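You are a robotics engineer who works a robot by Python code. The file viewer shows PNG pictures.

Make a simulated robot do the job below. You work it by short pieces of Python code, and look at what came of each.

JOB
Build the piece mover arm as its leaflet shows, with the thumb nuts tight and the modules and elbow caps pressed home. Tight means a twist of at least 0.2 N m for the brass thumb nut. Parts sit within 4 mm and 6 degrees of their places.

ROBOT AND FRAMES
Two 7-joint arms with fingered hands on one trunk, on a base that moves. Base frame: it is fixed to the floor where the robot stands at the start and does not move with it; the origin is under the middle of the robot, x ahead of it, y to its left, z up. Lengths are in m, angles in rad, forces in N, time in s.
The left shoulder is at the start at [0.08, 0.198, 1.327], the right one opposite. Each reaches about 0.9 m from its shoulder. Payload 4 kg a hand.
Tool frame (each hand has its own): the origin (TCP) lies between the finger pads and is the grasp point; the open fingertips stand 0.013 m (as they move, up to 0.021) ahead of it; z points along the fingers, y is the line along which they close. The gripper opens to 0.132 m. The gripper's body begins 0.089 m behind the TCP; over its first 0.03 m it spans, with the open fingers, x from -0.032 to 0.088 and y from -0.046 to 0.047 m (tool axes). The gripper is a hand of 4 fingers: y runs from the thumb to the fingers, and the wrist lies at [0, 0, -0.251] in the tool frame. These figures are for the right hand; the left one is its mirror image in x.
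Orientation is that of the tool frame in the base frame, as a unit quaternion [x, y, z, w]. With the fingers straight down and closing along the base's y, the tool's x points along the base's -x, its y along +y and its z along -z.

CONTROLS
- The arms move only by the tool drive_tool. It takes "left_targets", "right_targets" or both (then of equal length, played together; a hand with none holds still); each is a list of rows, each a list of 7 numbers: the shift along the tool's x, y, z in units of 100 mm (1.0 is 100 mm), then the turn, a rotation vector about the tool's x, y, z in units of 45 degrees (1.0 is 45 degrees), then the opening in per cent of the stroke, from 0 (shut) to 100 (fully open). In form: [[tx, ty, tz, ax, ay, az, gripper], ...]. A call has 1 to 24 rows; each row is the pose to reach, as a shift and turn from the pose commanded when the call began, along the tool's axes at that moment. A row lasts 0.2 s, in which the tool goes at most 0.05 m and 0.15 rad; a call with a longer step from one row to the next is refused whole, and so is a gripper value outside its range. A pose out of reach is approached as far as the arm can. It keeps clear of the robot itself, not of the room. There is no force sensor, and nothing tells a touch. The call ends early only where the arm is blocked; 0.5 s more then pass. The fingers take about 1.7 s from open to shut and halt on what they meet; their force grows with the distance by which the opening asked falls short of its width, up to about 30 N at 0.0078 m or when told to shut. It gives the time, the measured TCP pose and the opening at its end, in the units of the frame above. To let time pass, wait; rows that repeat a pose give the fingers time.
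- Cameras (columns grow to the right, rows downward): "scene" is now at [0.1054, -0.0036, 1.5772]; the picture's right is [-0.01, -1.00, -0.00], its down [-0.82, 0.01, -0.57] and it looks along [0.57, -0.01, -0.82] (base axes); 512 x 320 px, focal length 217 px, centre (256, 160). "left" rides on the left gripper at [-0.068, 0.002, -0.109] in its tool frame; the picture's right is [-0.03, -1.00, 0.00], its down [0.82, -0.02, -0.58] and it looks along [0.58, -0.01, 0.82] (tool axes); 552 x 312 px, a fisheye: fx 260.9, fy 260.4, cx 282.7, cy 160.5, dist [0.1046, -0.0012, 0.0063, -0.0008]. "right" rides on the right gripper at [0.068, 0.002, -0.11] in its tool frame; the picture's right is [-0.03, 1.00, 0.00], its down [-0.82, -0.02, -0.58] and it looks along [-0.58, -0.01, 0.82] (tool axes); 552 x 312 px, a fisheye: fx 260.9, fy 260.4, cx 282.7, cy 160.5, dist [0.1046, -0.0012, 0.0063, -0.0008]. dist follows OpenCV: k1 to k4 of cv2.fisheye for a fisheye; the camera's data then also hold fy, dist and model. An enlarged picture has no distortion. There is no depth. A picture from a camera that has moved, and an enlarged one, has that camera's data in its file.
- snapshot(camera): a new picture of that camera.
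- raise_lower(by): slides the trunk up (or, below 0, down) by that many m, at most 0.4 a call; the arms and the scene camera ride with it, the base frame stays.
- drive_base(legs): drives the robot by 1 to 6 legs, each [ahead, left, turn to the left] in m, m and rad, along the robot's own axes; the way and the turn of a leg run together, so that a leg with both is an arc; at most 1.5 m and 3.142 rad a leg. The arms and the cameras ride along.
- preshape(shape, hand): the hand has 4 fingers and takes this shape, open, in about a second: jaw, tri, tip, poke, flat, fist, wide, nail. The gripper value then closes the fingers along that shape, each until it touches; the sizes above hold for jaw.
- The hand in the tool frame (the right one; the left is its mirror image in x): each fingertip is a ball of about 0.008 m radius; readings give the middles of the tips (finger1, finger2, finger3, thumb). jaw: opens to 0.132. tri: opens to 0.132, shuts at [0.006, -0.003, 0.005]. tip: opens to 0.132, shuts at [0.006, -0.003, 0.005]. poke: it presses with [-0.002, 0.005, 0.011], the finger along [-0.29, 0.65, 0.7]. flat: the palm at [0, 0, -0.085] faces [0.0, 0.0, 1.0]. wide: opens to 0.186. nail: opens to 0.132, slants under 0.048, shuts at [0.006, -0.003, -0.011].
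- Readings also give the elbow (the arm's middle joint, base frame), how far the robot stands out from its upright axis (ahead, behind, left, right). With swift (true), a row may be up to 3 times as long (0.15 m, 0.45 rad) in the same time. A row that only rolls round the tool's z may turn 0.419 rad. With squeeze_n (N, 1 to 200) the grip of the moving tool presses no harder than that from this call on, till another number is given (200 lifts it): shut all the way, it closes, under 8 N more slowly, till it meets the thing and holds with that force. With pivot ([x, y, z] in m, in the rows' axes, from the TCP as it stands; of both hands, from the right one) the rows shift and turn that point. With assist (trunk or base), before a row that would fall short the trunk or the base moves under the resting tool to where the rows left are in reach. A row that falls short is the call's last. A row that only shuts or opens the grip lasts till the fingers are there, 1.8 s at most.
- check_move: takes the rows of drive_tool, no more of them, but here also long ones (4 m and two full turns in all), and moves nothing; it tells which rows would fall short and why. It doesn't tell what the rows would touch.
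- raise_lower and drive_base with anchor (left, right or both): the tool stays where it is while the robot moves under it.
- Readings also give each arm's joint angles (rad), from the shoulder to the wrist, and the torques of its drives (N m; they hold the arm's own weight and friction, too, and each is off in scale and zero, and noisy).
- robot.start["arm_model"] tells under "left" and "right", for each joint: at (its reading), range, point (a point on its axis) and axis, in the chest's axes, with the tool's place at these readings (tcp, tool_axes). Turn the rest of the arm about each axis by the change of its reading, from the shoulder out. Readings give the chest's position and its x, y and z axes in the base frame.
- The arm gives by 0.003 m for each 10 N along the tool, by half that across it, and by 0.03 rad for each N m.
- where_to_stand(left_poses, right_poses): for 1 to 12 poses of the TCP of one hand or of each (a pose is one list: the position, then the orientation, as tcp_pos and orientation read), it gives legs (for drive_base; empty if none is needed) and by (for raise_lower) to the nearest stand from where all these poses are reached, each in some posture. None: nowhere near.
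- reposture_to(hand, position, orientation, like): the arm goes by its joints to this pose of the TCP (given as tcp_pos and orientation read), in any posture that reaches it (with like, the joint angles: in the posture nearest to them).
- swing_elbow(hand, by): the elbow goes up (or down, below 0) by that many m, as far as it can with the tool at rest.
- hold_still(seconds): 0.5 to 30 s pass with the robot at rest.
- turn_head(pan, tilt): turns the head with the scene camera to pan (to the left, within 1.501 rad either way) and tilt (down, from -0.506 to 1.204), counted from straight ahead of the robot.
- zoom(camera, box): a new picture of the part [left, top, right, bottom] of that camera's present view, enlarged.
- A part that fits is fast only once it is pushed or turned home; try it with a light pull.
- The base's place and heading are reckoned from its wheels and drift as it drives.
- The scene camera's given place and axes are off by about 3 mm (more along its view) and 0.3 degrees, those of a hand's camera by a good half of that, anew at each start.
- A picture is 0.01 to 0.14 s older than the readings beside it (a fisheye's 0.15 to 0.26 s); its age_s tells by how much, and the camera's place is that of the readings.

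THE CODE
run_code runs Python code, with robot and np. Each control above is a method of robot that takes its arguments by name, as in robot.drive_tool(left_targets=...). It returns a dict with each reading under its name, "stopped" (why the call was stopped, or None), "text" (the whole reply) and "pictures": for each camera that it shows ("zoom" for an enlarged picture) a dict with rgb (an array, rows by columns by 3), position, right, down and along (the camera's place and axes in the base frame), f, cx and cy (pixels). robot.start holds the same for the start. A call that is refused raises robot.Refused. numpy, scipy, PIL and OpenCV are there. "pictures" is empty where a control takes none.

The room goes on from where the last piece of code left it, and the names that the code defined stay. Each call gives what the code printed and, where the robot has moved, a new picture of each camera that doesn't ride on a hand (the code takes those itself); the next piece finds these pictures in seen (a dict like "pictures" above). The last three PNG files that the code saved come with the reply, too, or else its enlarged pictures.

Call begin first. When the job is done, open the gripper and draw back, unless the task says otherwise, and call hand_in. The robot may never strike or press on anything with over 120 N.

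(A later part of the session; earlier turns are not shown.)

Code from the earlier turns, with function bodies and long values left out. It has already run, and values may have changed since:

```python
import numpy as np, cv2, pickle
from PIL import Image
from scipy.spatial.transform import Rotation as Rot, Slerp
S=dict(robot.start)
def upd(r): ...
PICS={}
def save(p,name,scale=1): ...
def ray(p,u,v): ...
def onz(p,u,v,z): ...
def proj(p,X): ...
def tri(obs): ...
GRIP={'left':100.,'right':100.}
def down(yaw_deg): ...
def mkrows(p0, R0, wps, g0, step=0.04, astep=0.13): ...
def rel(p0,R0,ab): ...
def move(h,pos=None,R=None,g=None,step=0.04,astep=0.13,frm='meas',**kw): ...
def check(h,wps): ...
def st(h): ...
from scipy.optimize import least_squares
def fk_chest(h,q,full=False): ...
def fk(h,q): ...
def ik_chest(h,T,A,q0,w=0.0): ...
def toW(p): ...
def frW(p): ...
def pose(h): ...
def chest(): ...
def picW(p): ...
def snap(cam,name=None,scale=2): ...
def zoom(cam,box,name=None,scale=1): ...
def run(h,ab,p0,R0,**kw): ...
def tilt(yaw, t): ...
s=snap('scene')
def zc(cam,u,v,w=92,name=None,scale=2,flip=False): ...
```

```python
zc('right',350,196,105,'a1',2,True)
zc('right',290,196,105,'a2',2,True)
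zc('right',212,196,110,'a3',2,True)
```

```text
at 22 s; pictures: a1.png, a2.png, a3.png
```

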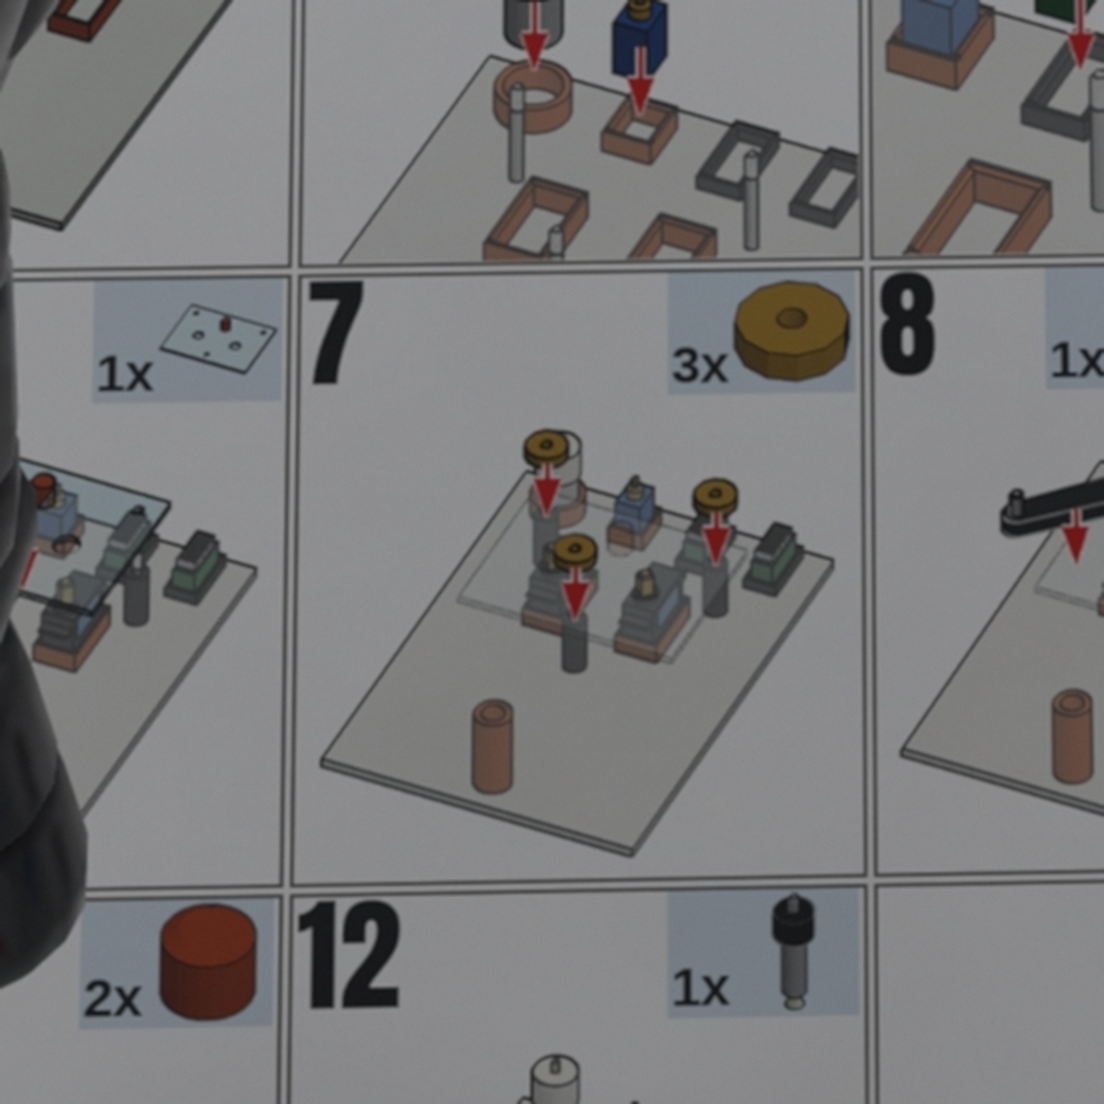

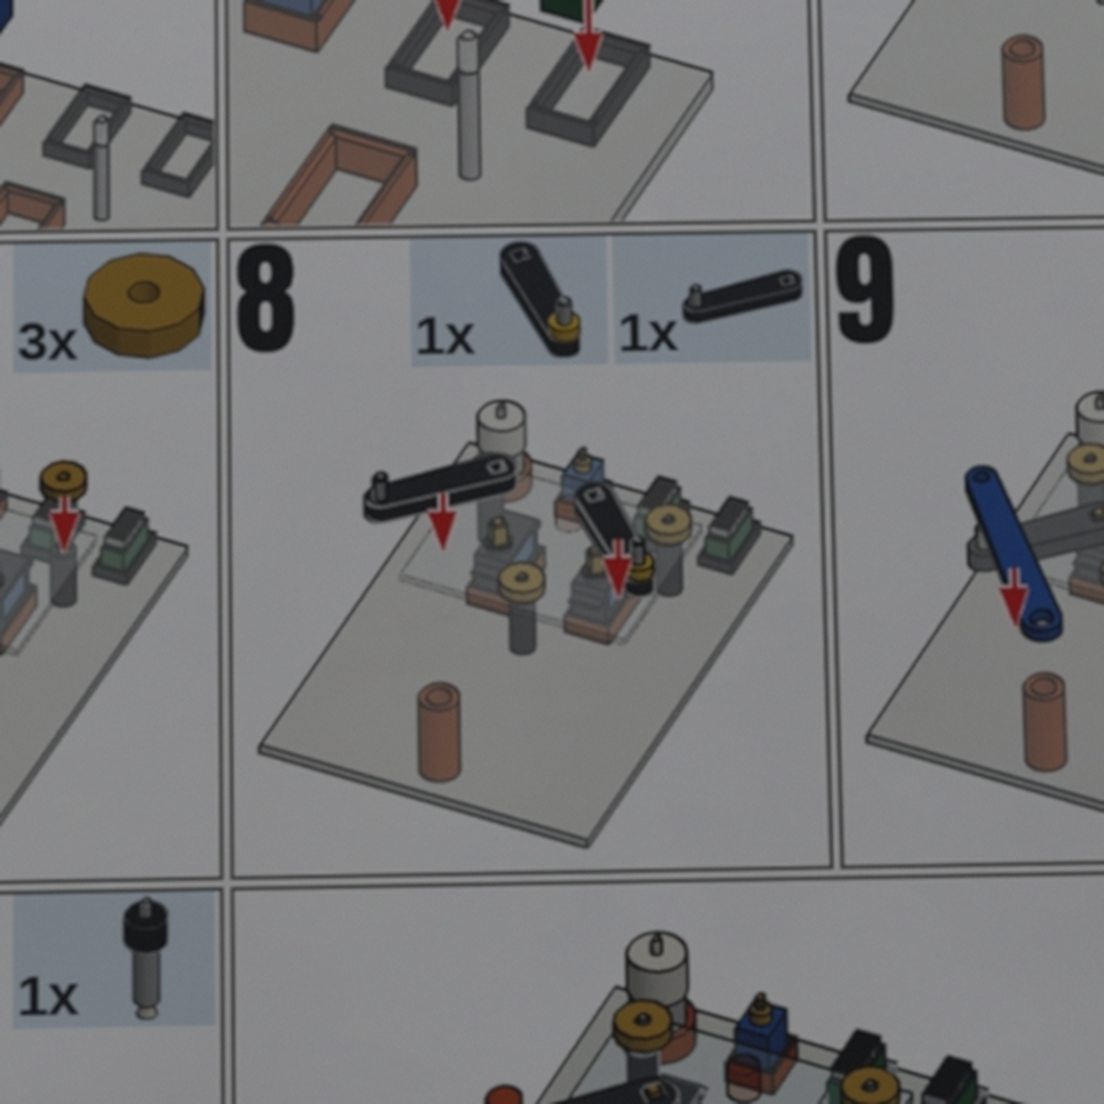

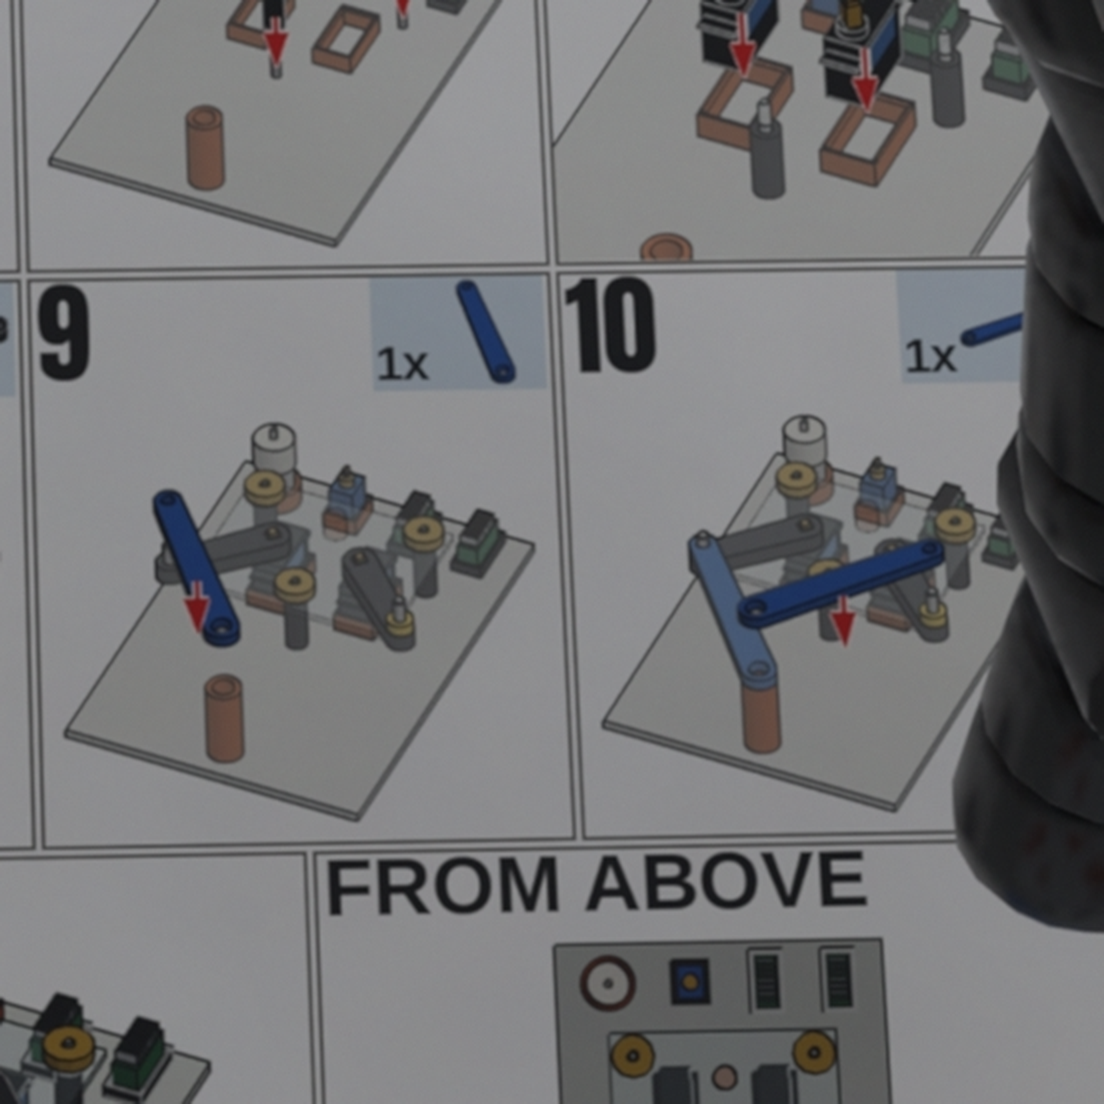

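```python
zc('right',345,252,100,'a1',1.6,True)
zc('right',270,252,110,'a2',1.6,True)
zc('right',200,252,90,'a3',1.6,True)
```

```text
at 22 s; pictures: a1.png, a2.png, a3.png
```

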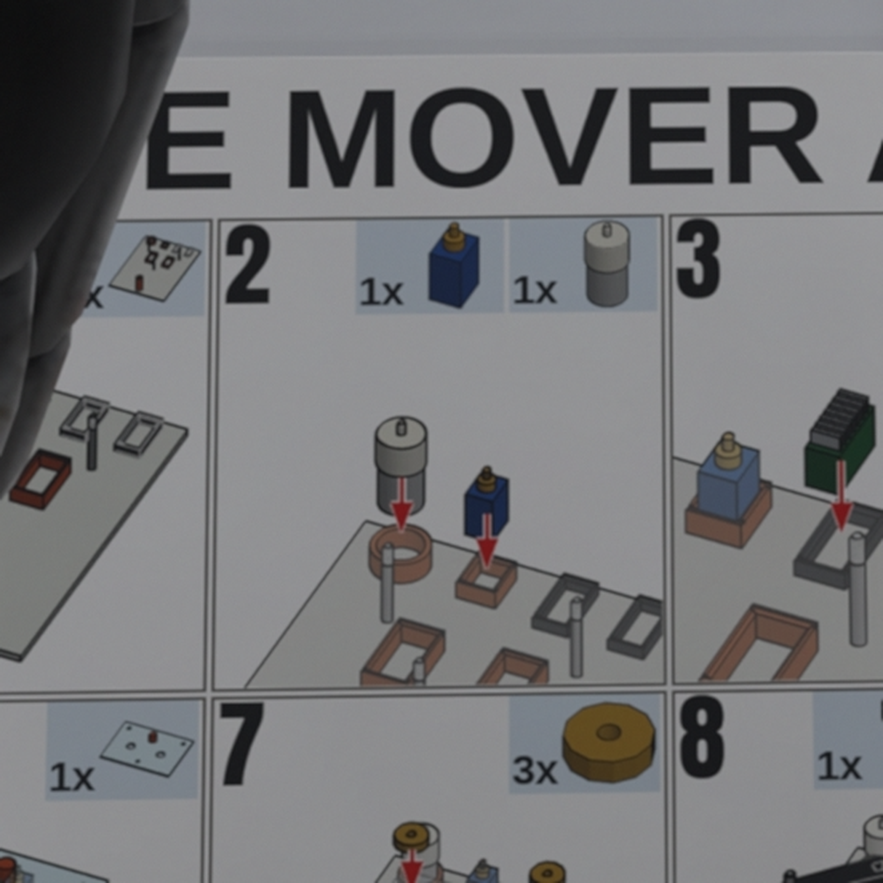

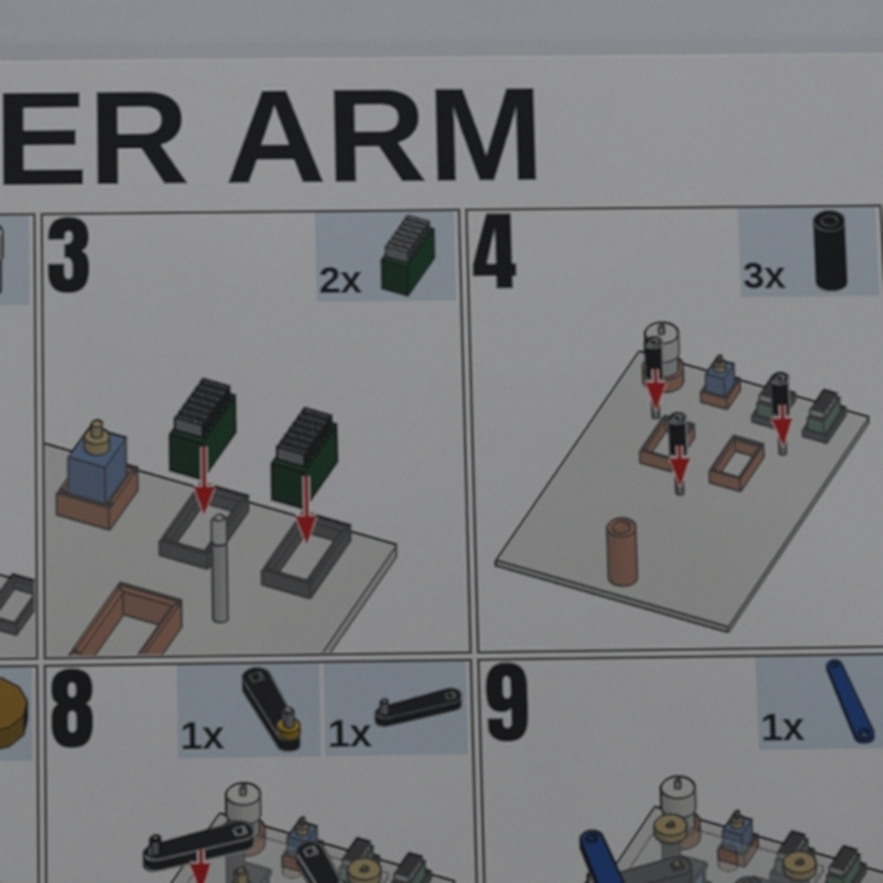

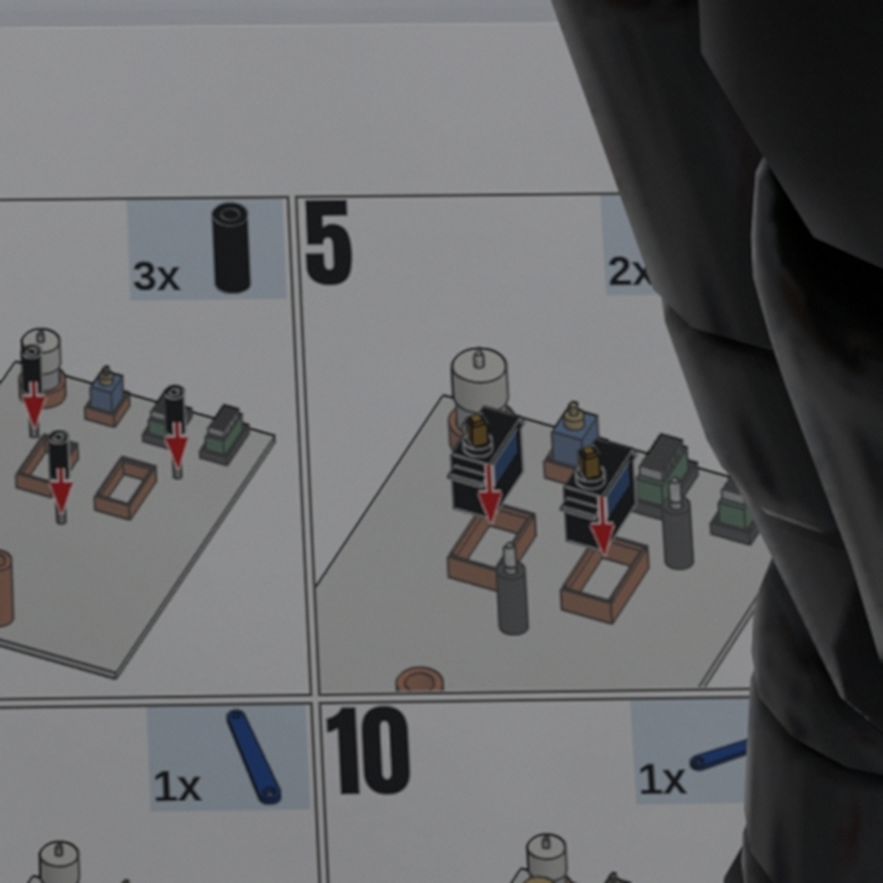

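```python
move('right',[0.44,0.0,0.94],down(0)); st('right')
p=snap('right','r2')
for sh in('tri','tip'):
    r=upd(robot.preshape(shape=sh,hand='right')); print(sh,S['right_grip_width'],S['right_fingertips'])
    for g in (50,25,10,0):
        move('right',g=g,frm='cmd'); print(g,S['right_grip_width'],S['right_fingertips'])
        if g==25: snap('right','r_'+sh)
    move('right',g=100,frm='cmd')
st('right')
```

```text
right t=23.8 [ 0.4401 -0.0002  0.9388] z [ 0.0024  0.0038 -1.    ] yaw 0.1 w 0.132 q [-0.494  0.318 -0.173  1.824  2.1    2.576  1.018]
tri 0.132 [[0.018, 0.0745, 0.0042], [-0.0172, 0.0738, 0.0047], [-0.0181, -0.0742, 0.005], [0.0179, -0.0741, 0.0048]]
50 0.0663 [[0.0178, 0.0403, 0.0045], [-0.0181, 0.0405, 0.0053], [-0.0186, -0.0394, 0.0048], [0.0186, -0.0427, 0.005]]
25 0.0287 [[0.018, 0.0146, 0.0019], [-0.0177, 0.0149, 0.0018], [-0.0184, -0.0149, 0.0016], [0.0178, -0.0191, 0.0029]]
10 0.0122 [[0.0178, 0.0145, 0.0046], [-0.0183, 0.0139, 0.0049], [-0.0181, -0.0137, 0.005], [0.0176, -0.0142, 0.0055]]
0 0.0 [[0.018, 0.0035, 0.005], [-0.0177, 0.0055, 0.0041], [-0.0183, -0.0046, 0.0059], [0.0183, -0.0048, 0.0039]]
tip 0.131 [[0.0178, 0.0739, 0.0051], [-0.0181, 0.0743, 0.0053], [-0.0173, -0.0738, 0.0044], [0.0181, -0.0738, 0.0045]]
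50 0.0653 [[0.0184, 0.0403, 0.0046], [-0.0185, 0.0401, 0.0059], [-0.0179, -0.0412, 0.0051], [0.0176, -0.041, 0.0053]]
25 0.0306 [[0.0177, 0.0228, 0.005], [-0.0181, 0.0224, 0.0053], [-0.0184, -0.023, 0.0051], [0.018, -0.0239, 0.0046]]
10 0.0128 [[0.0189, 0.0152, 0.0052], [-0.018, 0.0155, 0.005], [-0.0182, -0.0133, 0.0049], [0.0178, -0.0137, 0.0045]]
0 0.0003 [[0.0181, 0.0055, 0.0049], [-0.0179, 0.0065, 0.0049], [-0.019, -0.0044, 0.005], [0.018, -0.0048, 0.0052]]
right t=39.0 [ 0.4401 -0.0001  0.9388] z [ 0.0024  0.0038 -1.    ] yaw 0.1 w 0.1303 q [-0.494  0.318 -0.173  1.824  2.1    2.576  1.018]
at 39 s; pictures: scene, r2.png, r_tri.png, r_tip.png
```

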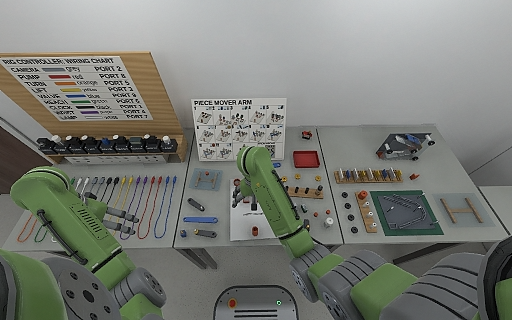

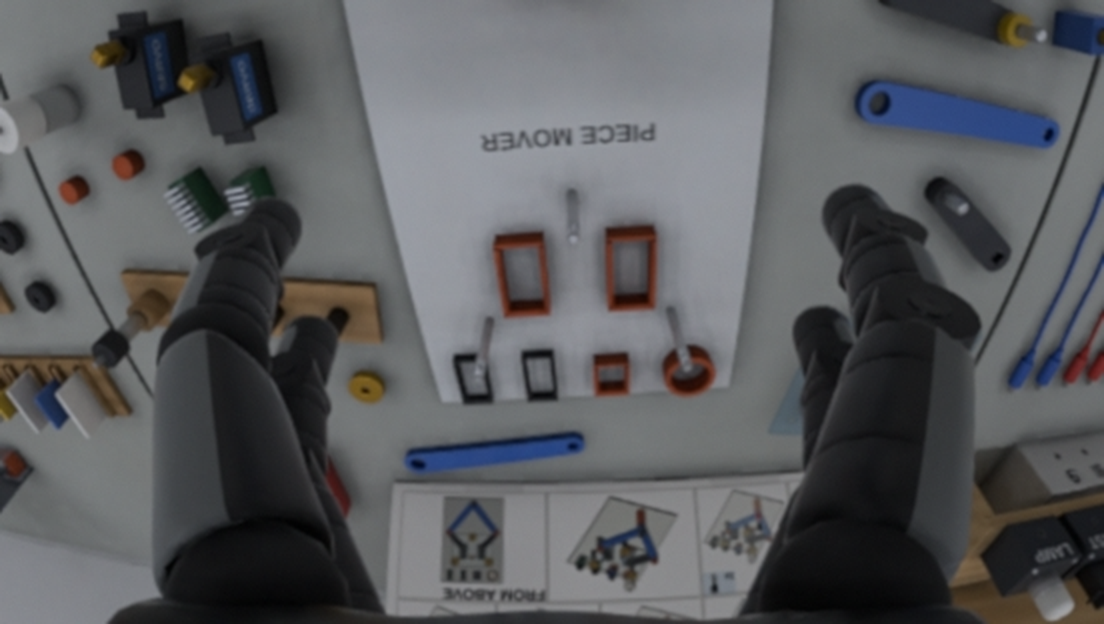

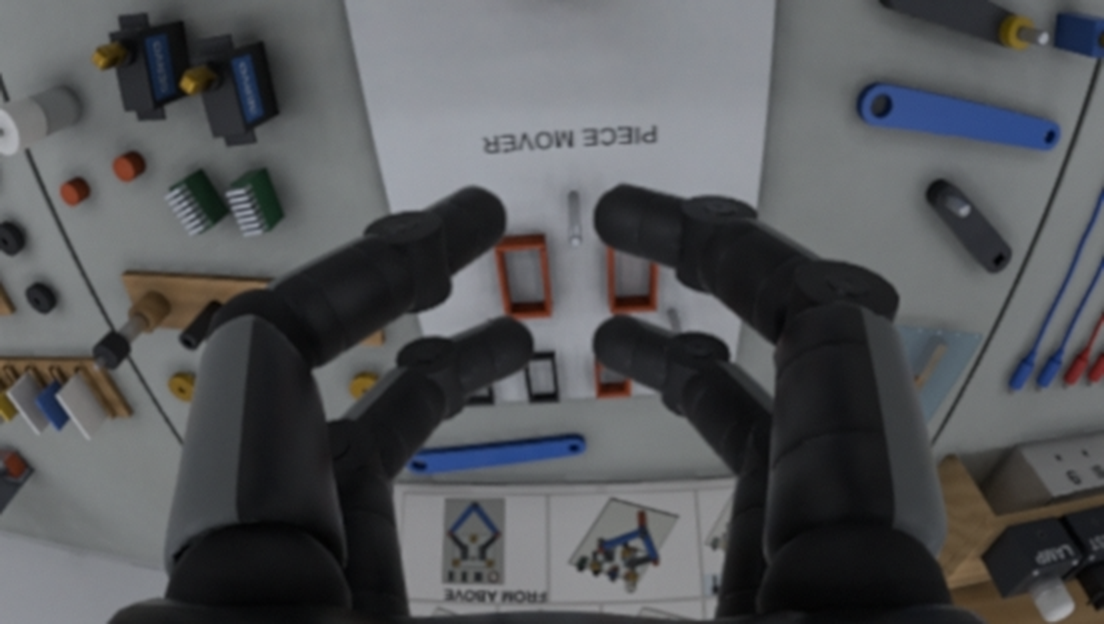

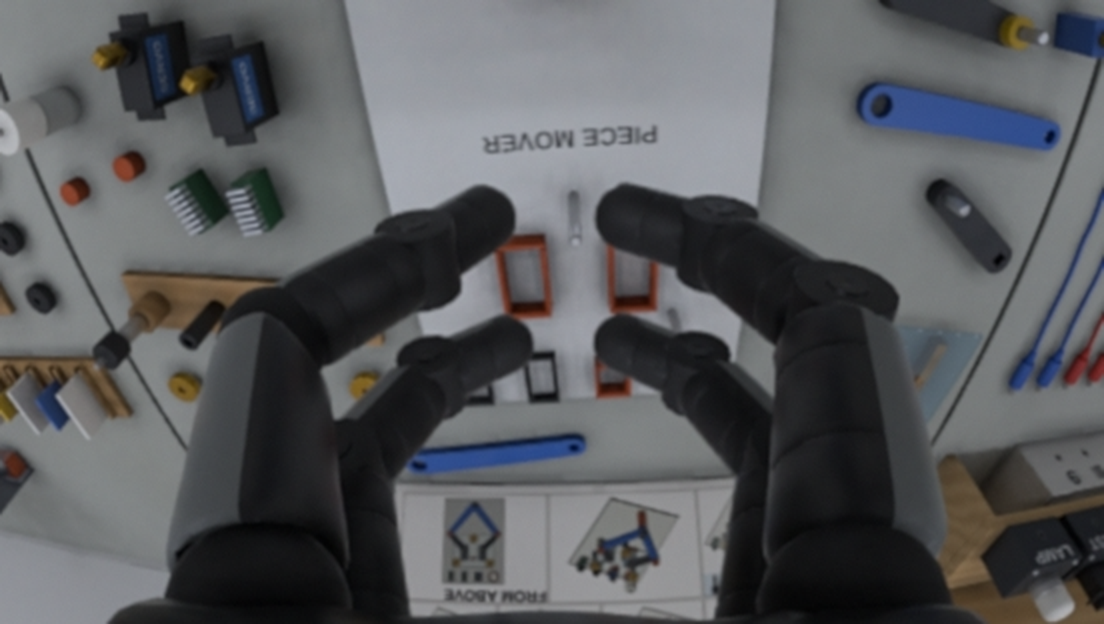

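```python
def wait(t=0.5): return upd(robot.hold_still(seconds=t))
def shape(h,sh):
    r=upd(robot.preshape(shape=sh,hand=h)); GRIP[h]=100.; return r
shape('right','nail'); print(S['right_grip_width'],S['right_fingertips'])
for g in (50,35,25,15,8,0):
    move('right',g=g,frm='cmd'); wait(); print(g,S['right_grip_width'],S['right_fingertips'])
    if g in(15,): snap('right','r_nail%d'%g)
move('right',g=100,frm='cmd')
shape('right','poke'); wait(); print(S['right_grip_width'],S['right_fingertips']); snap('right','r_poke')
shape('right','tip'); 
for g in (25,15,8,0):
    move('right',g=g,frm='cmd'); wait(); print(g,S['right_grip_width'],S['right_fingertips'])
snap('right','r_tip0')
```

```text
0.1307 [[0.018, 0.0736, 0.0055], [-0.0181, 0.074, 0.0049], [-0.0183, -0.0741, 0.0053], [0.0179, -0.0741, 0.0053]]
50 0.0654 [[0.0186, 0.0403, 0.0009], [-0.018, 0.0415, 0.0007], [-0.0183, -0.0408, 0.0008], [0.0182, -0.0409, 0.0014]]
35 0.0445 [[0.0172, 0.0312, -0.0112], [-0.0185, 0.0311, -0.0103], [-0.0182, -0.0305, -0.0105], [0.0178, -0.0308, -0.0112]]
25 0.0321 [[0.0181, 0.0237, -0.0106], [-0.0176, 0.0242, -0.0107], [-0.0179, -0.0245, -0.0097], [0.0176, -0.0243, -0.0113]]
15 0.0194 [[0.0179, 0.0181, -0.0108], [-0.0177, 0.0176, -0.0112], [-0.0181, -0.0188, -0.0112], [0.0179, -0.0179, -0.0111]]
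8 0.0099 [[0.018, 0.0137, -0.011], [-0.0181, 0.0134, -0.0114], [-0.018, -0.0122, -0.0106], [0.0177, -0.0132, -0.0107]]
0 0.0 [[0.0185, 0.0053, -0.0124], [-0.0184, 0.0049, -0.0126], [-0.0178, -0.005, -0.0118], [0.0179, -0.0042, -0.0119]]
0.0 [[0.0177, 0.0105, -0.0333], [-0.0176, 0.0112, -0.0335], [-0.018, -0.0112, -0.0333], [-0.0003, 0.0004, 0.0061]]
25 0.0327 [[0.0186, 0.024, 0.0046], [-0.0182, 0.0243, 0.0057], [-0.0178, -0.0243, 0.0051], [0.0181, -0.0238, 0.0055]]
15 0.0206 [[0.0189, 0.0177, 0.0052], [-0.0176, 0.0179, 0.0052], [-0.0181, -0.018, 0.0051], [0.0181, -0.0183, 0.005]]
8 0.0111 [[0.0184, 0.0126, 0.0048], [-0.0178, 0.0137, 0.0055], [-0.0177, -0.0127, 0.0051], [0.0184, -0.0131, 0.0051]]
0 0.0001 [[0.0179, 0.0048, 0.005], [-0.0178, 0.0046, 0.0032], [-0.018, -0.0051, 0.0039], [0.0176, -0.0029, 0.0037]]
at 62 s; pictures: scene, r_nail15.png, r_poke.png, r_tip0.png
```

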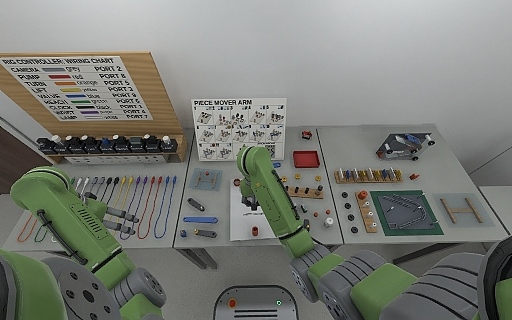

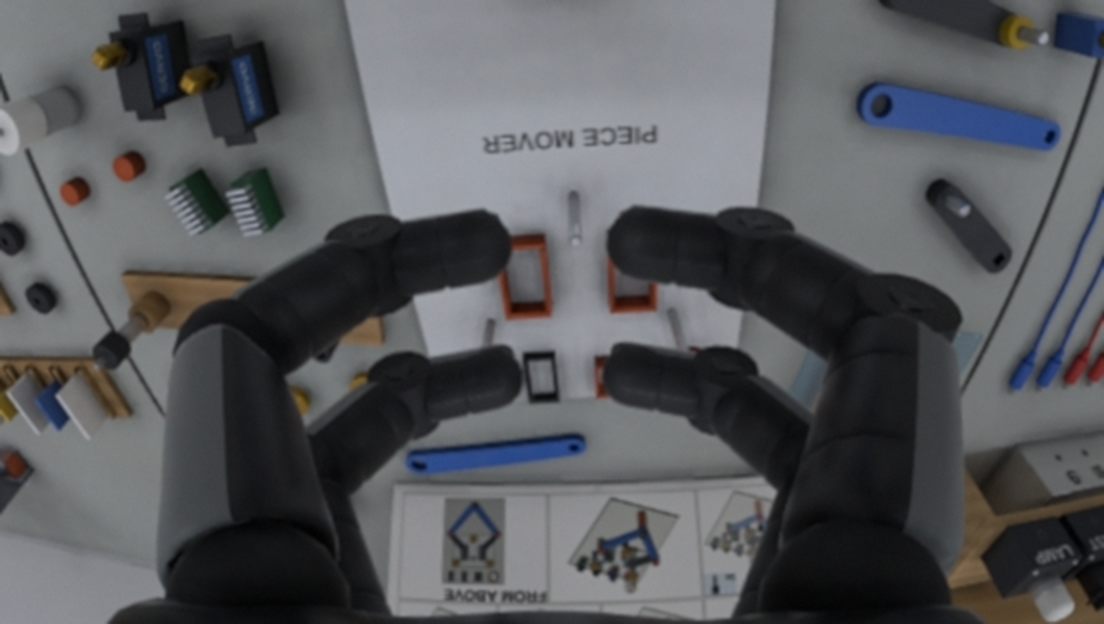

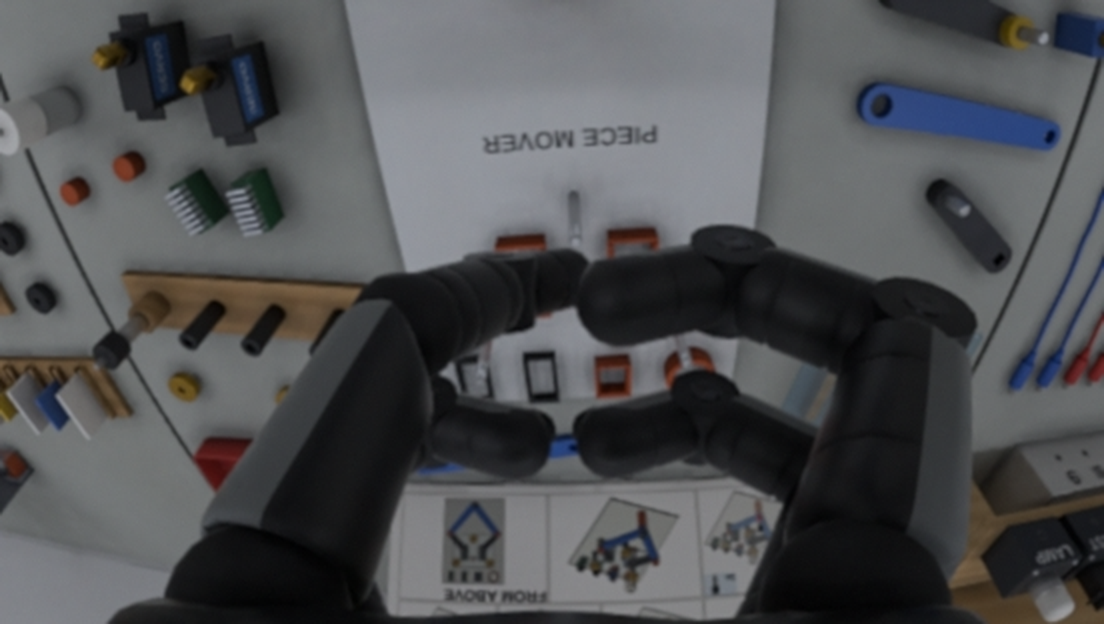

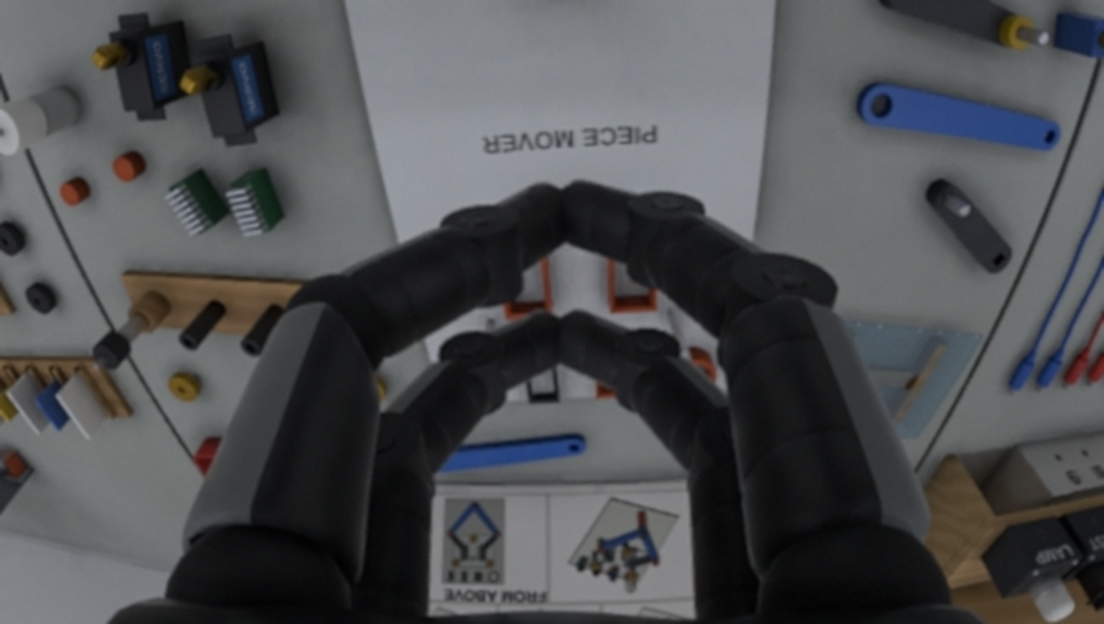

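```python
pt=PICS['r_tip']; P0,R0=pose('right')
for nm,(u,v) in dict(tip=(622,213),dj=(712,243),mj=(838,325),tip2=(620,342),dj2=(698,368)).items():
    o,d=ray(pt,u/2,v/2); o=R0.inv().apply(o-P0); d=R0.inv().apply(d); x=0.018 if '2' not in nm else -0.018
    print(nm,o+d*(x-o[0])/d[0])
CAL={'left':(np.zeros(3),Rot.identity()),'right':(np.zeros(3),Rot.identity())}
def fixcam(p,cal=None):
    # apply mount correction (tool frame)
    if 'hand' not in p: return p
    dt,dR=CAL[p['hand']] if cal is None else cal
    Rt=p['Rt']; q=dict(p); raw=p['raw']
    q['position']=raw['position']+Rt.apply(dt); M=Rt*dR*Rt.inv()
    for k in('right','down','along'): q[k]=M.apply(raw[k])
    return q
def tag(p,cam):
    if cam!='scene':
        p['hand']=cam; p['Pt'],p['Rt']=pose(cam); p['raw']={k:p[k].copy() for k in('position','right','down','along')}
        p=fixcam(p)
    return p
LAST={}
def snap(cam,name=None,scale=2):
    r=robot.snapshot(camera=cam); upd(r); p=tag(picW(r['pictures'][cam]),cam); LAST[cam]=p
    if name: PICS[name]=p; save(p,name,scale)
    return p
def zoom(cam,box,name=None,scale=1):
    r=robot.zoom(camera=cam,box=[int(b) for b in box]); upd(r); p=tag(picW(r['pictures']['zoom']),cam)
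    if name: PICS[name]=p; save(p,name,scale)
    return p
def zat(cam,X,w=92,name=None,scale=2,flip=False,size=None):
    p=snap(cam); u,v=proj(p,np.array(X,float))
    if size is not None:
        w=max(92 if cam!='scene' else 86,size/np.linalg.norm(np.array(X)-p['position'])*p['f'])
    return zc(cam,u,v,w,name,scale,flip)
def ortho(p,c,half,res=0.0002,yaw=0):
    # top view on plane z=c[2]; up = +x, left = +y
    hx,hy=(half,half) if np.isscalar(half) else half
    nx=int(round(2*hx/res));ny=int(round(2*hy/res))
    a=-(np.arange(nx)-(nx-1)/2)*res; b=-(np.arange(ny)-(ny-1)/2)*res
    A,B=np.meshgrid(a,b,indexing='ij'); cs,sn=np.cos(np.radians(yaw)),np.sin(np.radians(yaw))
    X=np.stack([c[0]+A*cs-B*sn,c[1]+A*sn+B*cs,np.full_like(A,c[2])],-1).reshape(-1,3)
    uv=proj(p,X).reshape(nx,ny,2).astype(np.float32)-PXOFF
    return cv2.remap(np.asarray(p['rgb']).astype(np.uint8),uv[...,0],uv[...,1],cv2.INTER_CUBIC)
PXOFF=np.float32(0.5)
shape('right','jaw')
TXT=onz(PICS['r_tip'],570/2,138/2,0.781); print(TXT)
VIEWS={'right':[],'left':[]}
def calview(h,yaw,z,off,tx=0):
    R=down(yaw); sg=1 if h=='right' else -1
    P=np.array([TXT[0],TXT[1],z])+R.apply([sg*off[0],off[1],0])
    r=move(h,P,R); wait(0.6); st(h)
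    p=zat(h,TXT,size=0.125); VIEWS[h].append(p); return p
for a in [(0,0.90,(0,0)),(0,0.87,(0.03,0)),(45,0.88,(0,0)),(90,0.88,(0.02,0)),(90,0.93,(0.0,0.0))]:
    calview('right',*a)
Image.fromarray(np.vstack([ortho(p,TXT,(0.015,0.06),0.00015) for p in VIEWS['right']])).save('o.png')
```

```text
tip [0.018  0.014  0.0041]
dj [ 0.018   0.0316 -0.0118]
mj [ 0.018   0.0466 -0.0419]
tip2 [-0.018   0.0145  0.0016]
dj2 [-0.018   0.0333 -0.0099]
[0.4467 0.0033 0.781 ]
right t=64.8 [0.4474 0.0045 0.8983] z [-0.0028 -0.0078 -1.    ] yaw -0.3 w 0.132 q [-0.501  0.339 -0.215  1.707  2.285  2.316  1.223]
right t=66.3 [0.416  0.0039 0.8697] z [-0.0018  0.0022 -1.    ] yaw 0.2 w 0.132 q [-0.532  0.253 -0.227  1.745  2.361  2.21   1.318]
right t=68.7 [0.4478 0.0031 0.8816] z [ 0.0032  0.0031 -1.    ] yaw 44.7 w 0.132 q [-0.49   0.318 -0.197  1.667  2.347  2.231  0.487]
right t=71.2 [ 0.4455 -0.017   0.8804] z [-0.0015 -0.0013 -1.    ] yaw 90.2 w 0.132 q [-0.45   0.272 -0.166  1.684  2.339  2.244 -0.356]
right t=72.6 [0.4463 0.0039 0.9295] z [ 0. -0. -1.] yaw 90.1 w 0.132 q [-0.494  0.291 -0.096  1.737  2.155  2.505 -0.496]
at 73 s; pictures: scene, o.png
```

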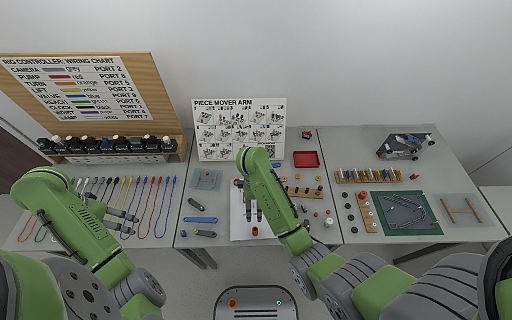

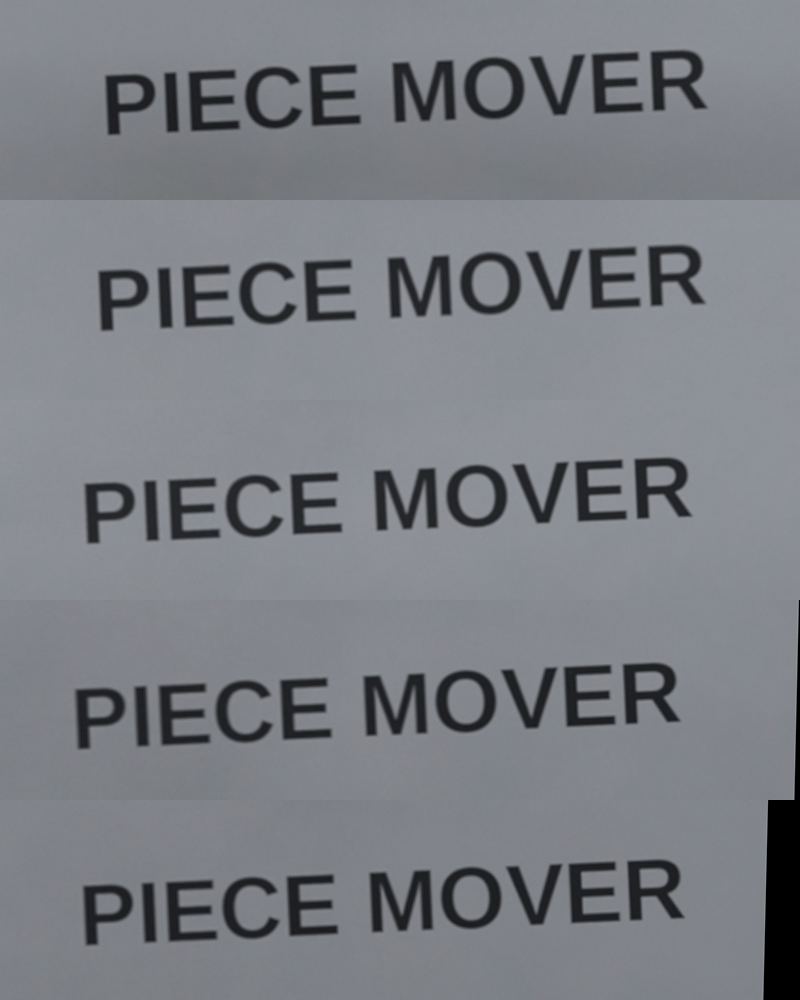

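```python
for a in [(135,0.89,(0,0)),(179,0.88,(0.0,0)),(179,0.92,(0.04,0)),(120,0.875,(0.05,0)),(60,0.91,(-0.03,0)),(0,0.875,(-0.02,0)),(-45,0.88,(0.0,0)),(-80,0.88,(0.02,0)),(-80,0.92,(-0.02,0)),(-20,0.93,(0.06,0)),(0,0.93,(-0.03,0.0))]:
    calview('right',*a)
from scipy import ndimage as ndi
def textblobs(p):
    res=0.00015; o=ortho(p,TXT,(0.018,0.062),res).astype(float).mean(2)
    bg=np.median(o[o>10]); dk=np.clip((bg*0.8-o)/(bg*0.5),0,1)*(o>3)
    lab,n=ndi.label(dk>0.3); out=[]
    for i,sl in enumerate(ndi.find_objects(lab)):
        hgt=sl[0].stop-sl[0].start; wd=sl[1].stop-sl[1].start
        if 50<hgt<75 and wd<75 and sl[1].start>2 and sl[1].stop<o.shape[1]-2:
            m=ndi.binary_dilation(lab==i+1,iterations=1); cy,cx=ndi.center_of_mass(dk*m); out.append((cx,cy))
    out.sort()
    if len(out)!=10: return None
    X=np.array([[TXT[0]-(cy-(o.shape[0]-1)/2)*res,TXT[1]-(cx-(o.shape[1]-1)/2)*res,TXT[2]] for cx,cy in out])
    return proj(p,X)
OBS={'right':[],'left':[]}
for p in VIEWS['right']:
    uv=textblobs(p)
    if uv is None: print('skip'); continue
    OBS['right'].append((p,uv))
def calfit(h,X0=None,fixX=False):
    ob=OBS[h]
    if X0 is None: X0=np.array([onz(ob[0][0],u,v,TXT[2]) for u,v in ob[0][1]])
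    def unpack(x):
        X=X0.copy() if fixX else np.c_[x[7:27].reshape(10,2),np.full(10,x[6])]
        return (x[:3],Rot.from_rotvec(x[3:6])),X
    def f(x,raw=False):
        cal,X=unpack(x); rs=[]
        for p,uv in ob:
            q=fixcam(p,cal); d=np.linalg.norm(X-q['position'],axis=1)[:,None]
            rs.append((proj(q,X)-uv)/p['f']*d*1000)
        if raw: return rs
        return np.r_[np.concatenate(rs).ravel()/0.3/3,x[:3]/0.002,x[3:6]/0.004]
    s=least_squares(f,np.r_[np.zeros(6),TXT[2],X0[:,:2].ravel()],x_scale=0.001)
    print('dt mm',s.x[:3]*1000,'rot deg',np.degrees(s.x[3:6]),'z',s.x[6])
    for r_ in f(s.x,True): print(r_.mean(0).round(2),r_.std(0).round(2))
    return unpack(s.x)
calR,XT=calfit('right'); print(XT)
```

```text
right t=74.9 [0.4469 0.0021 0.8908] z [-0.0009 -0.0018 -1.    ] yaw 134.6 w 0.132 q [-0.492  0.281 -0.112  1.641  2.314  2.278 -1.114]
right t=77.2 [0.4468 0.0039 0.8808] z [ 0.0068  0.0073 -1.    ] yaw 179.4 w 0.132 q [-0.492  0.258 -0.086  1.606  2.363  2.21  -1.848]
right t=78.6 [0.4859 0.0021 0.9189] z [-0.0024 -0.0038 -1.    ] yaw 178.9 w 0.132 q [-0.452  0.365 -0.042  1.531  2.26   2.358 -1.979]
right t=81.8 [ 0.4725 -0.0395  0.8757] z [-0.004  -0.0021 -1.    ] yaw 120.0 w 0.132 q [-0.375  0.284 -0.089  1.559  2.37   2.19  -0.918]
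right t=84.6 [0.4607 0.0306 0.9096] z [ 0.002   0.0053 -1.    ] yaw 60.1 w 0.132 q [-0.531  0.333 -0.058  1.562  2.292  2.316  0.202]
right t=87.5 [0.4693 0.0015 0.8748] z [-0.0024 -0.0038 -1.    ] yaw 0.1 w 0.132 q [-0.471  0.332 -0.103  1.51   2.384  2.162  1.286]
right t=89.8 [0.4463 0.0044 0.8804] z [ 0.0009  0.0018 -1.    ] yaw -45.2 w 0.132 q [-0.496  0.258 -0.082  1.602  2.354  2.218  2.066]
right t=91.8 [0.4418 0.0219 0.8805] z [ 0.0029  0.0028 -1.    ] yaw -80.1 w 0.132 q [-0.539  0.276 -0.086  1.583  2.361  2.206  2.726]
right t=93.3 [ 0.4495 -0.0138  0.9192] z [-0.0029 -0.0056 -1.    ] yaw -80.0 w 0.132 q [-0.454  0.232 -0.009  1.676  2.194  2.447  2.477]
right t=96.1 [0.3911 0.0234 0.9293] z [ 0.0039 -0.0011 -1.    ] yaw -19.9 w 0.132 q [-0.609  0.075  0.122  1.758  2.117  2.548  1.504]
right t=97.7 [0.4774 0.0012 0.9312] z [-0.0016  0.0042 -1.    ] yaw -0.2 w 0.132 q [-0.457  0.267  0.106  1.518  2.224  2.417  1.11 ]
skip
dt mm [ 0.53  -0.772  0.46 ] rot deg [-0.3794 -0.2038 -0.1198] z 0.7887889714399139
[ 0.36 -0.67] [0.15 0.06]
[-0.14  0.3 ] [0.05 0.06]
[-0.58  0.38] [0.09 0.12]
[0.03 0.36] [0.05 0.05]
[ 0.33 -0.27] [0.06 0.01]
[0.23 0.23] [0.02 0.01]
[0.49 0.2 ] [0.03 0.07]
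[-0.04 -0.85] [0.12 0.16]
[-0.55  0.92] [0.16 0.18]
[-0.52 -1.33] [0.08 0.05]
[-0.12 -0.09] [0.13 0.06]
[0.48 1.1 ] [0.09 0.02]
[-0.43 -1.13] [0.04 0.07]
[-0.42  0.06] [0.12 0.11]
[0.85 0.82] [0.07 0.1 ]
[[ 0.444   0.0443  0.7888]
 [ 0.4435  0.0377  0.7888]
 [ 0.4437  0.0324  0.7888]
 [ 0.4441  0.0236  0.7888]
 [ 0.4445  0.0148  0.7888]
 [ 0.4452  0.0011  0.7888]
 [ 0.4456 -0.0091  0.7888]
 [ 0.4463 -0.0184  0.7888]
 [ 0.4464 -0.0261  0.7888]
 [ 0.4472 -0.0354  0.7888]]
at 98 s; pictures: scene, 146_zoom.png, 150_zoom.png, 154_zoom.png
```

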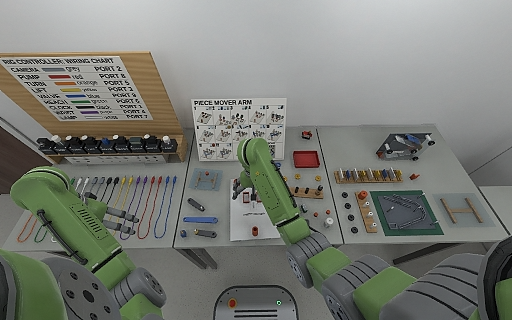

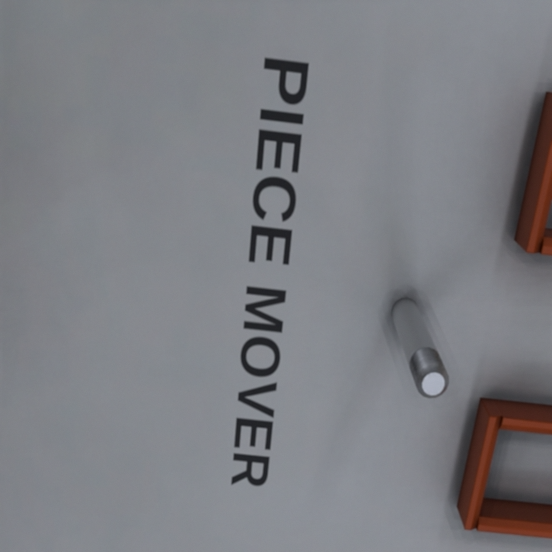

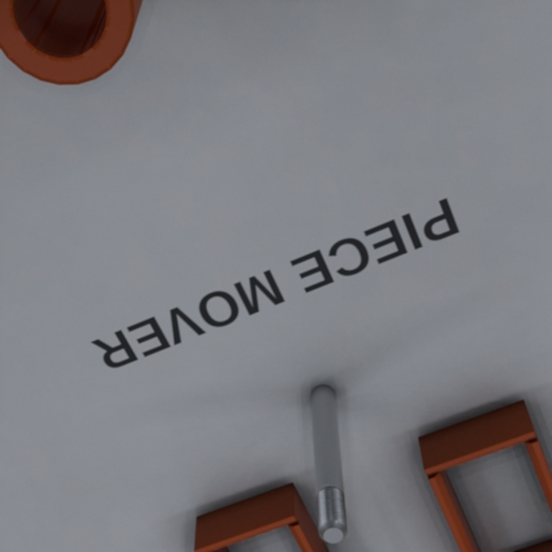

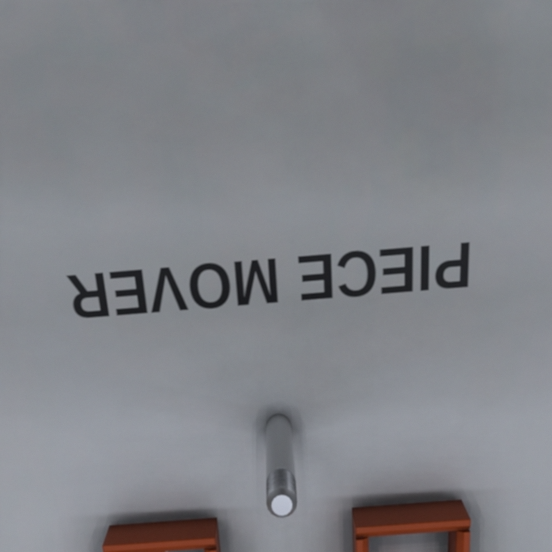

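```python
CAL['right']=calR
prev=None
for p,uv in OBS['right']:
    q=fixcam(p); Xo=np.array([onz(q,u,v,XT[0,2]) for u,v in uv]); e=(Xo-XT).mean(0)*1000
    z=p['Rt'].apply([0,0,1]); camp=p['raw']['position']
    print('err',e[:2].round(2),'tilt',(z[:2]*1000).round(1),'P',p['Pt'].round(3),'mount',(p['Rt'].inv().apply(camp-p['Pt'])*1000).round(1),'d',None if prev is None else (p['Pt']-prev).round(3)); prev=p['Pt']
print(S['right_orientation'],S['chest position'],S['chest axes'],S['robot x, y, heading'])
# repeat at rest
for i in range(3):
    wait(0.5); p=zat('right',TXT,size=0.125); uv=textblobs(p); Xo=np.array([onz(p,u,v,XT[0,2]) for u,v in uv]); print((Xo-XT).mean(0)*1000,p['position'],p['along'])
Image.new('RGB',(8,8)).save('n.png')
```

```text
err [ 0.61 -0.35] tilt [-2.8 -7.8] P [0.447 0.004 0.898] mount [  68.2    1.2 -107.9] d None
err [-0.33  0.15] tilt [-1.8  2.2] P [0.416 0.004 0.87 ] mount [  68.7    1.7 -110. ] d [-0.031 -0.001 -0.029]
err [-0.62  0.2 ] tilt [3.2 3.1] P [0.448 0.003 0.882] mount [  70.1    1.9 -110.4] d [ 0.032 -0.001  0.012]
err [ 0.04 -0.39] tilt [-1.5 -1.3] P [ 0.446 -0.017  0.88 ] mount [  70.1    1.4 -109.6] d [-0.002 -0.02  -0.001]
err [0.29 0.22] tilt [0. 0.] P [0.446 0.004 0.93 ] mount [  69.6    0.3 -109.9] d [0.001 0.021 0.049]
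err [ 0.31 -0.02] tilt [-0.9 -1.8] P [0.447 0.002 0.891] mount [  69.9    0.8 -109.5] d [ 0.001 -0.002 -0.039]
err [0.23 0.43] tilt [-2.4 -3.8] P [0.486 0.002 0.919] mount [  70.4    1.5 -110.5] d [0.039 0.    0.028]
err [-0.5   0.84] tilt [-4.  -2.1] P [ 0.473 -0.039  0.876] mount [  70.1    1.4 -111.6] d [-0.013 -0.042 -0.043]
err [-0.78 -0.38] tilt [2.  5.3] P [0.461 0.031 0.91 ] mount [  69.4    0.5 -110.5] d [-0.012  0.07   0.034]
err [1.14 0.49] tilt [-2.4 -3.8] P [0.469 0.002 0.875] mount [  68.1    2.9 -109.9] d [ 0.009 -0.029 -0.035]
err [0.12 0.03] tilt [0.9 1.8] P [0.446 0.004 0.88 ] mount [  67.6    1.1 -108.7] d [-0.023  0.003  0.006]
err [-0.63  1.04] tilt [2.9 2.8] P [0.442 0.022 0.88 ] mount [  69.4    2.  -108.3] d [-0.005  0.017  0.   ]
err [ 0.55 -0.86] tilt [-2.9 -5.6] P [ 0.45  -0.014  0.919] mount [  66.8    3.6 -110.1] d [ 0.008 -0.036  0.039]
err [0.07 0.4 ] tilt [ 3.9 -1.1] P [0.391 0.023 0.929] mount [  67.     1.2 -109.4] d [-0.058  0.037  0.01 ]
err [-0.67 -0.75] tilt [-1.6  4.2] P [0.477 0.001 0.931] mount [  69.8    1.3 -108.1] d [ 0.086 -0.022  0.002]
[-0.095, 0.995, 0.002, -0.001] [0.1869, -0.0731, 1.4266] [[0.9813, 0.1923, -0.002], [-0.1923, 0.9813, -0.0011], [0.0018, 0.0014, 1.0]] [0.1856, -0.0785, 0.193]
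[-0.9043 -0.7829  0.    ] [0.4069 0.0015 1.039 ] [ 0.5785 -0.0067 -0.8157]
[-1.0483 -0.7834  0.    ] [0.4069 0.0015 1.0391] [ 0.5785 -0.0067 -0.8157]
[-1.0622 -0.7839  0.    ] [0.4069 0.0015 1.039 ] [ 0.5784 -0.0067 -0.8157]
at 99 s; pictures: scene, n.png
```

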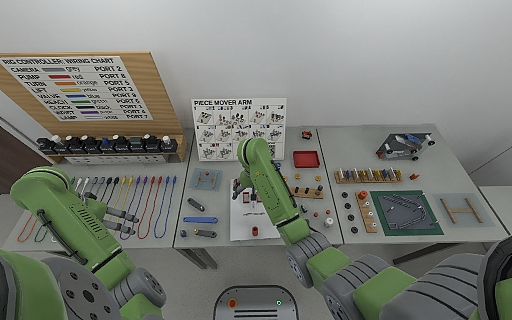

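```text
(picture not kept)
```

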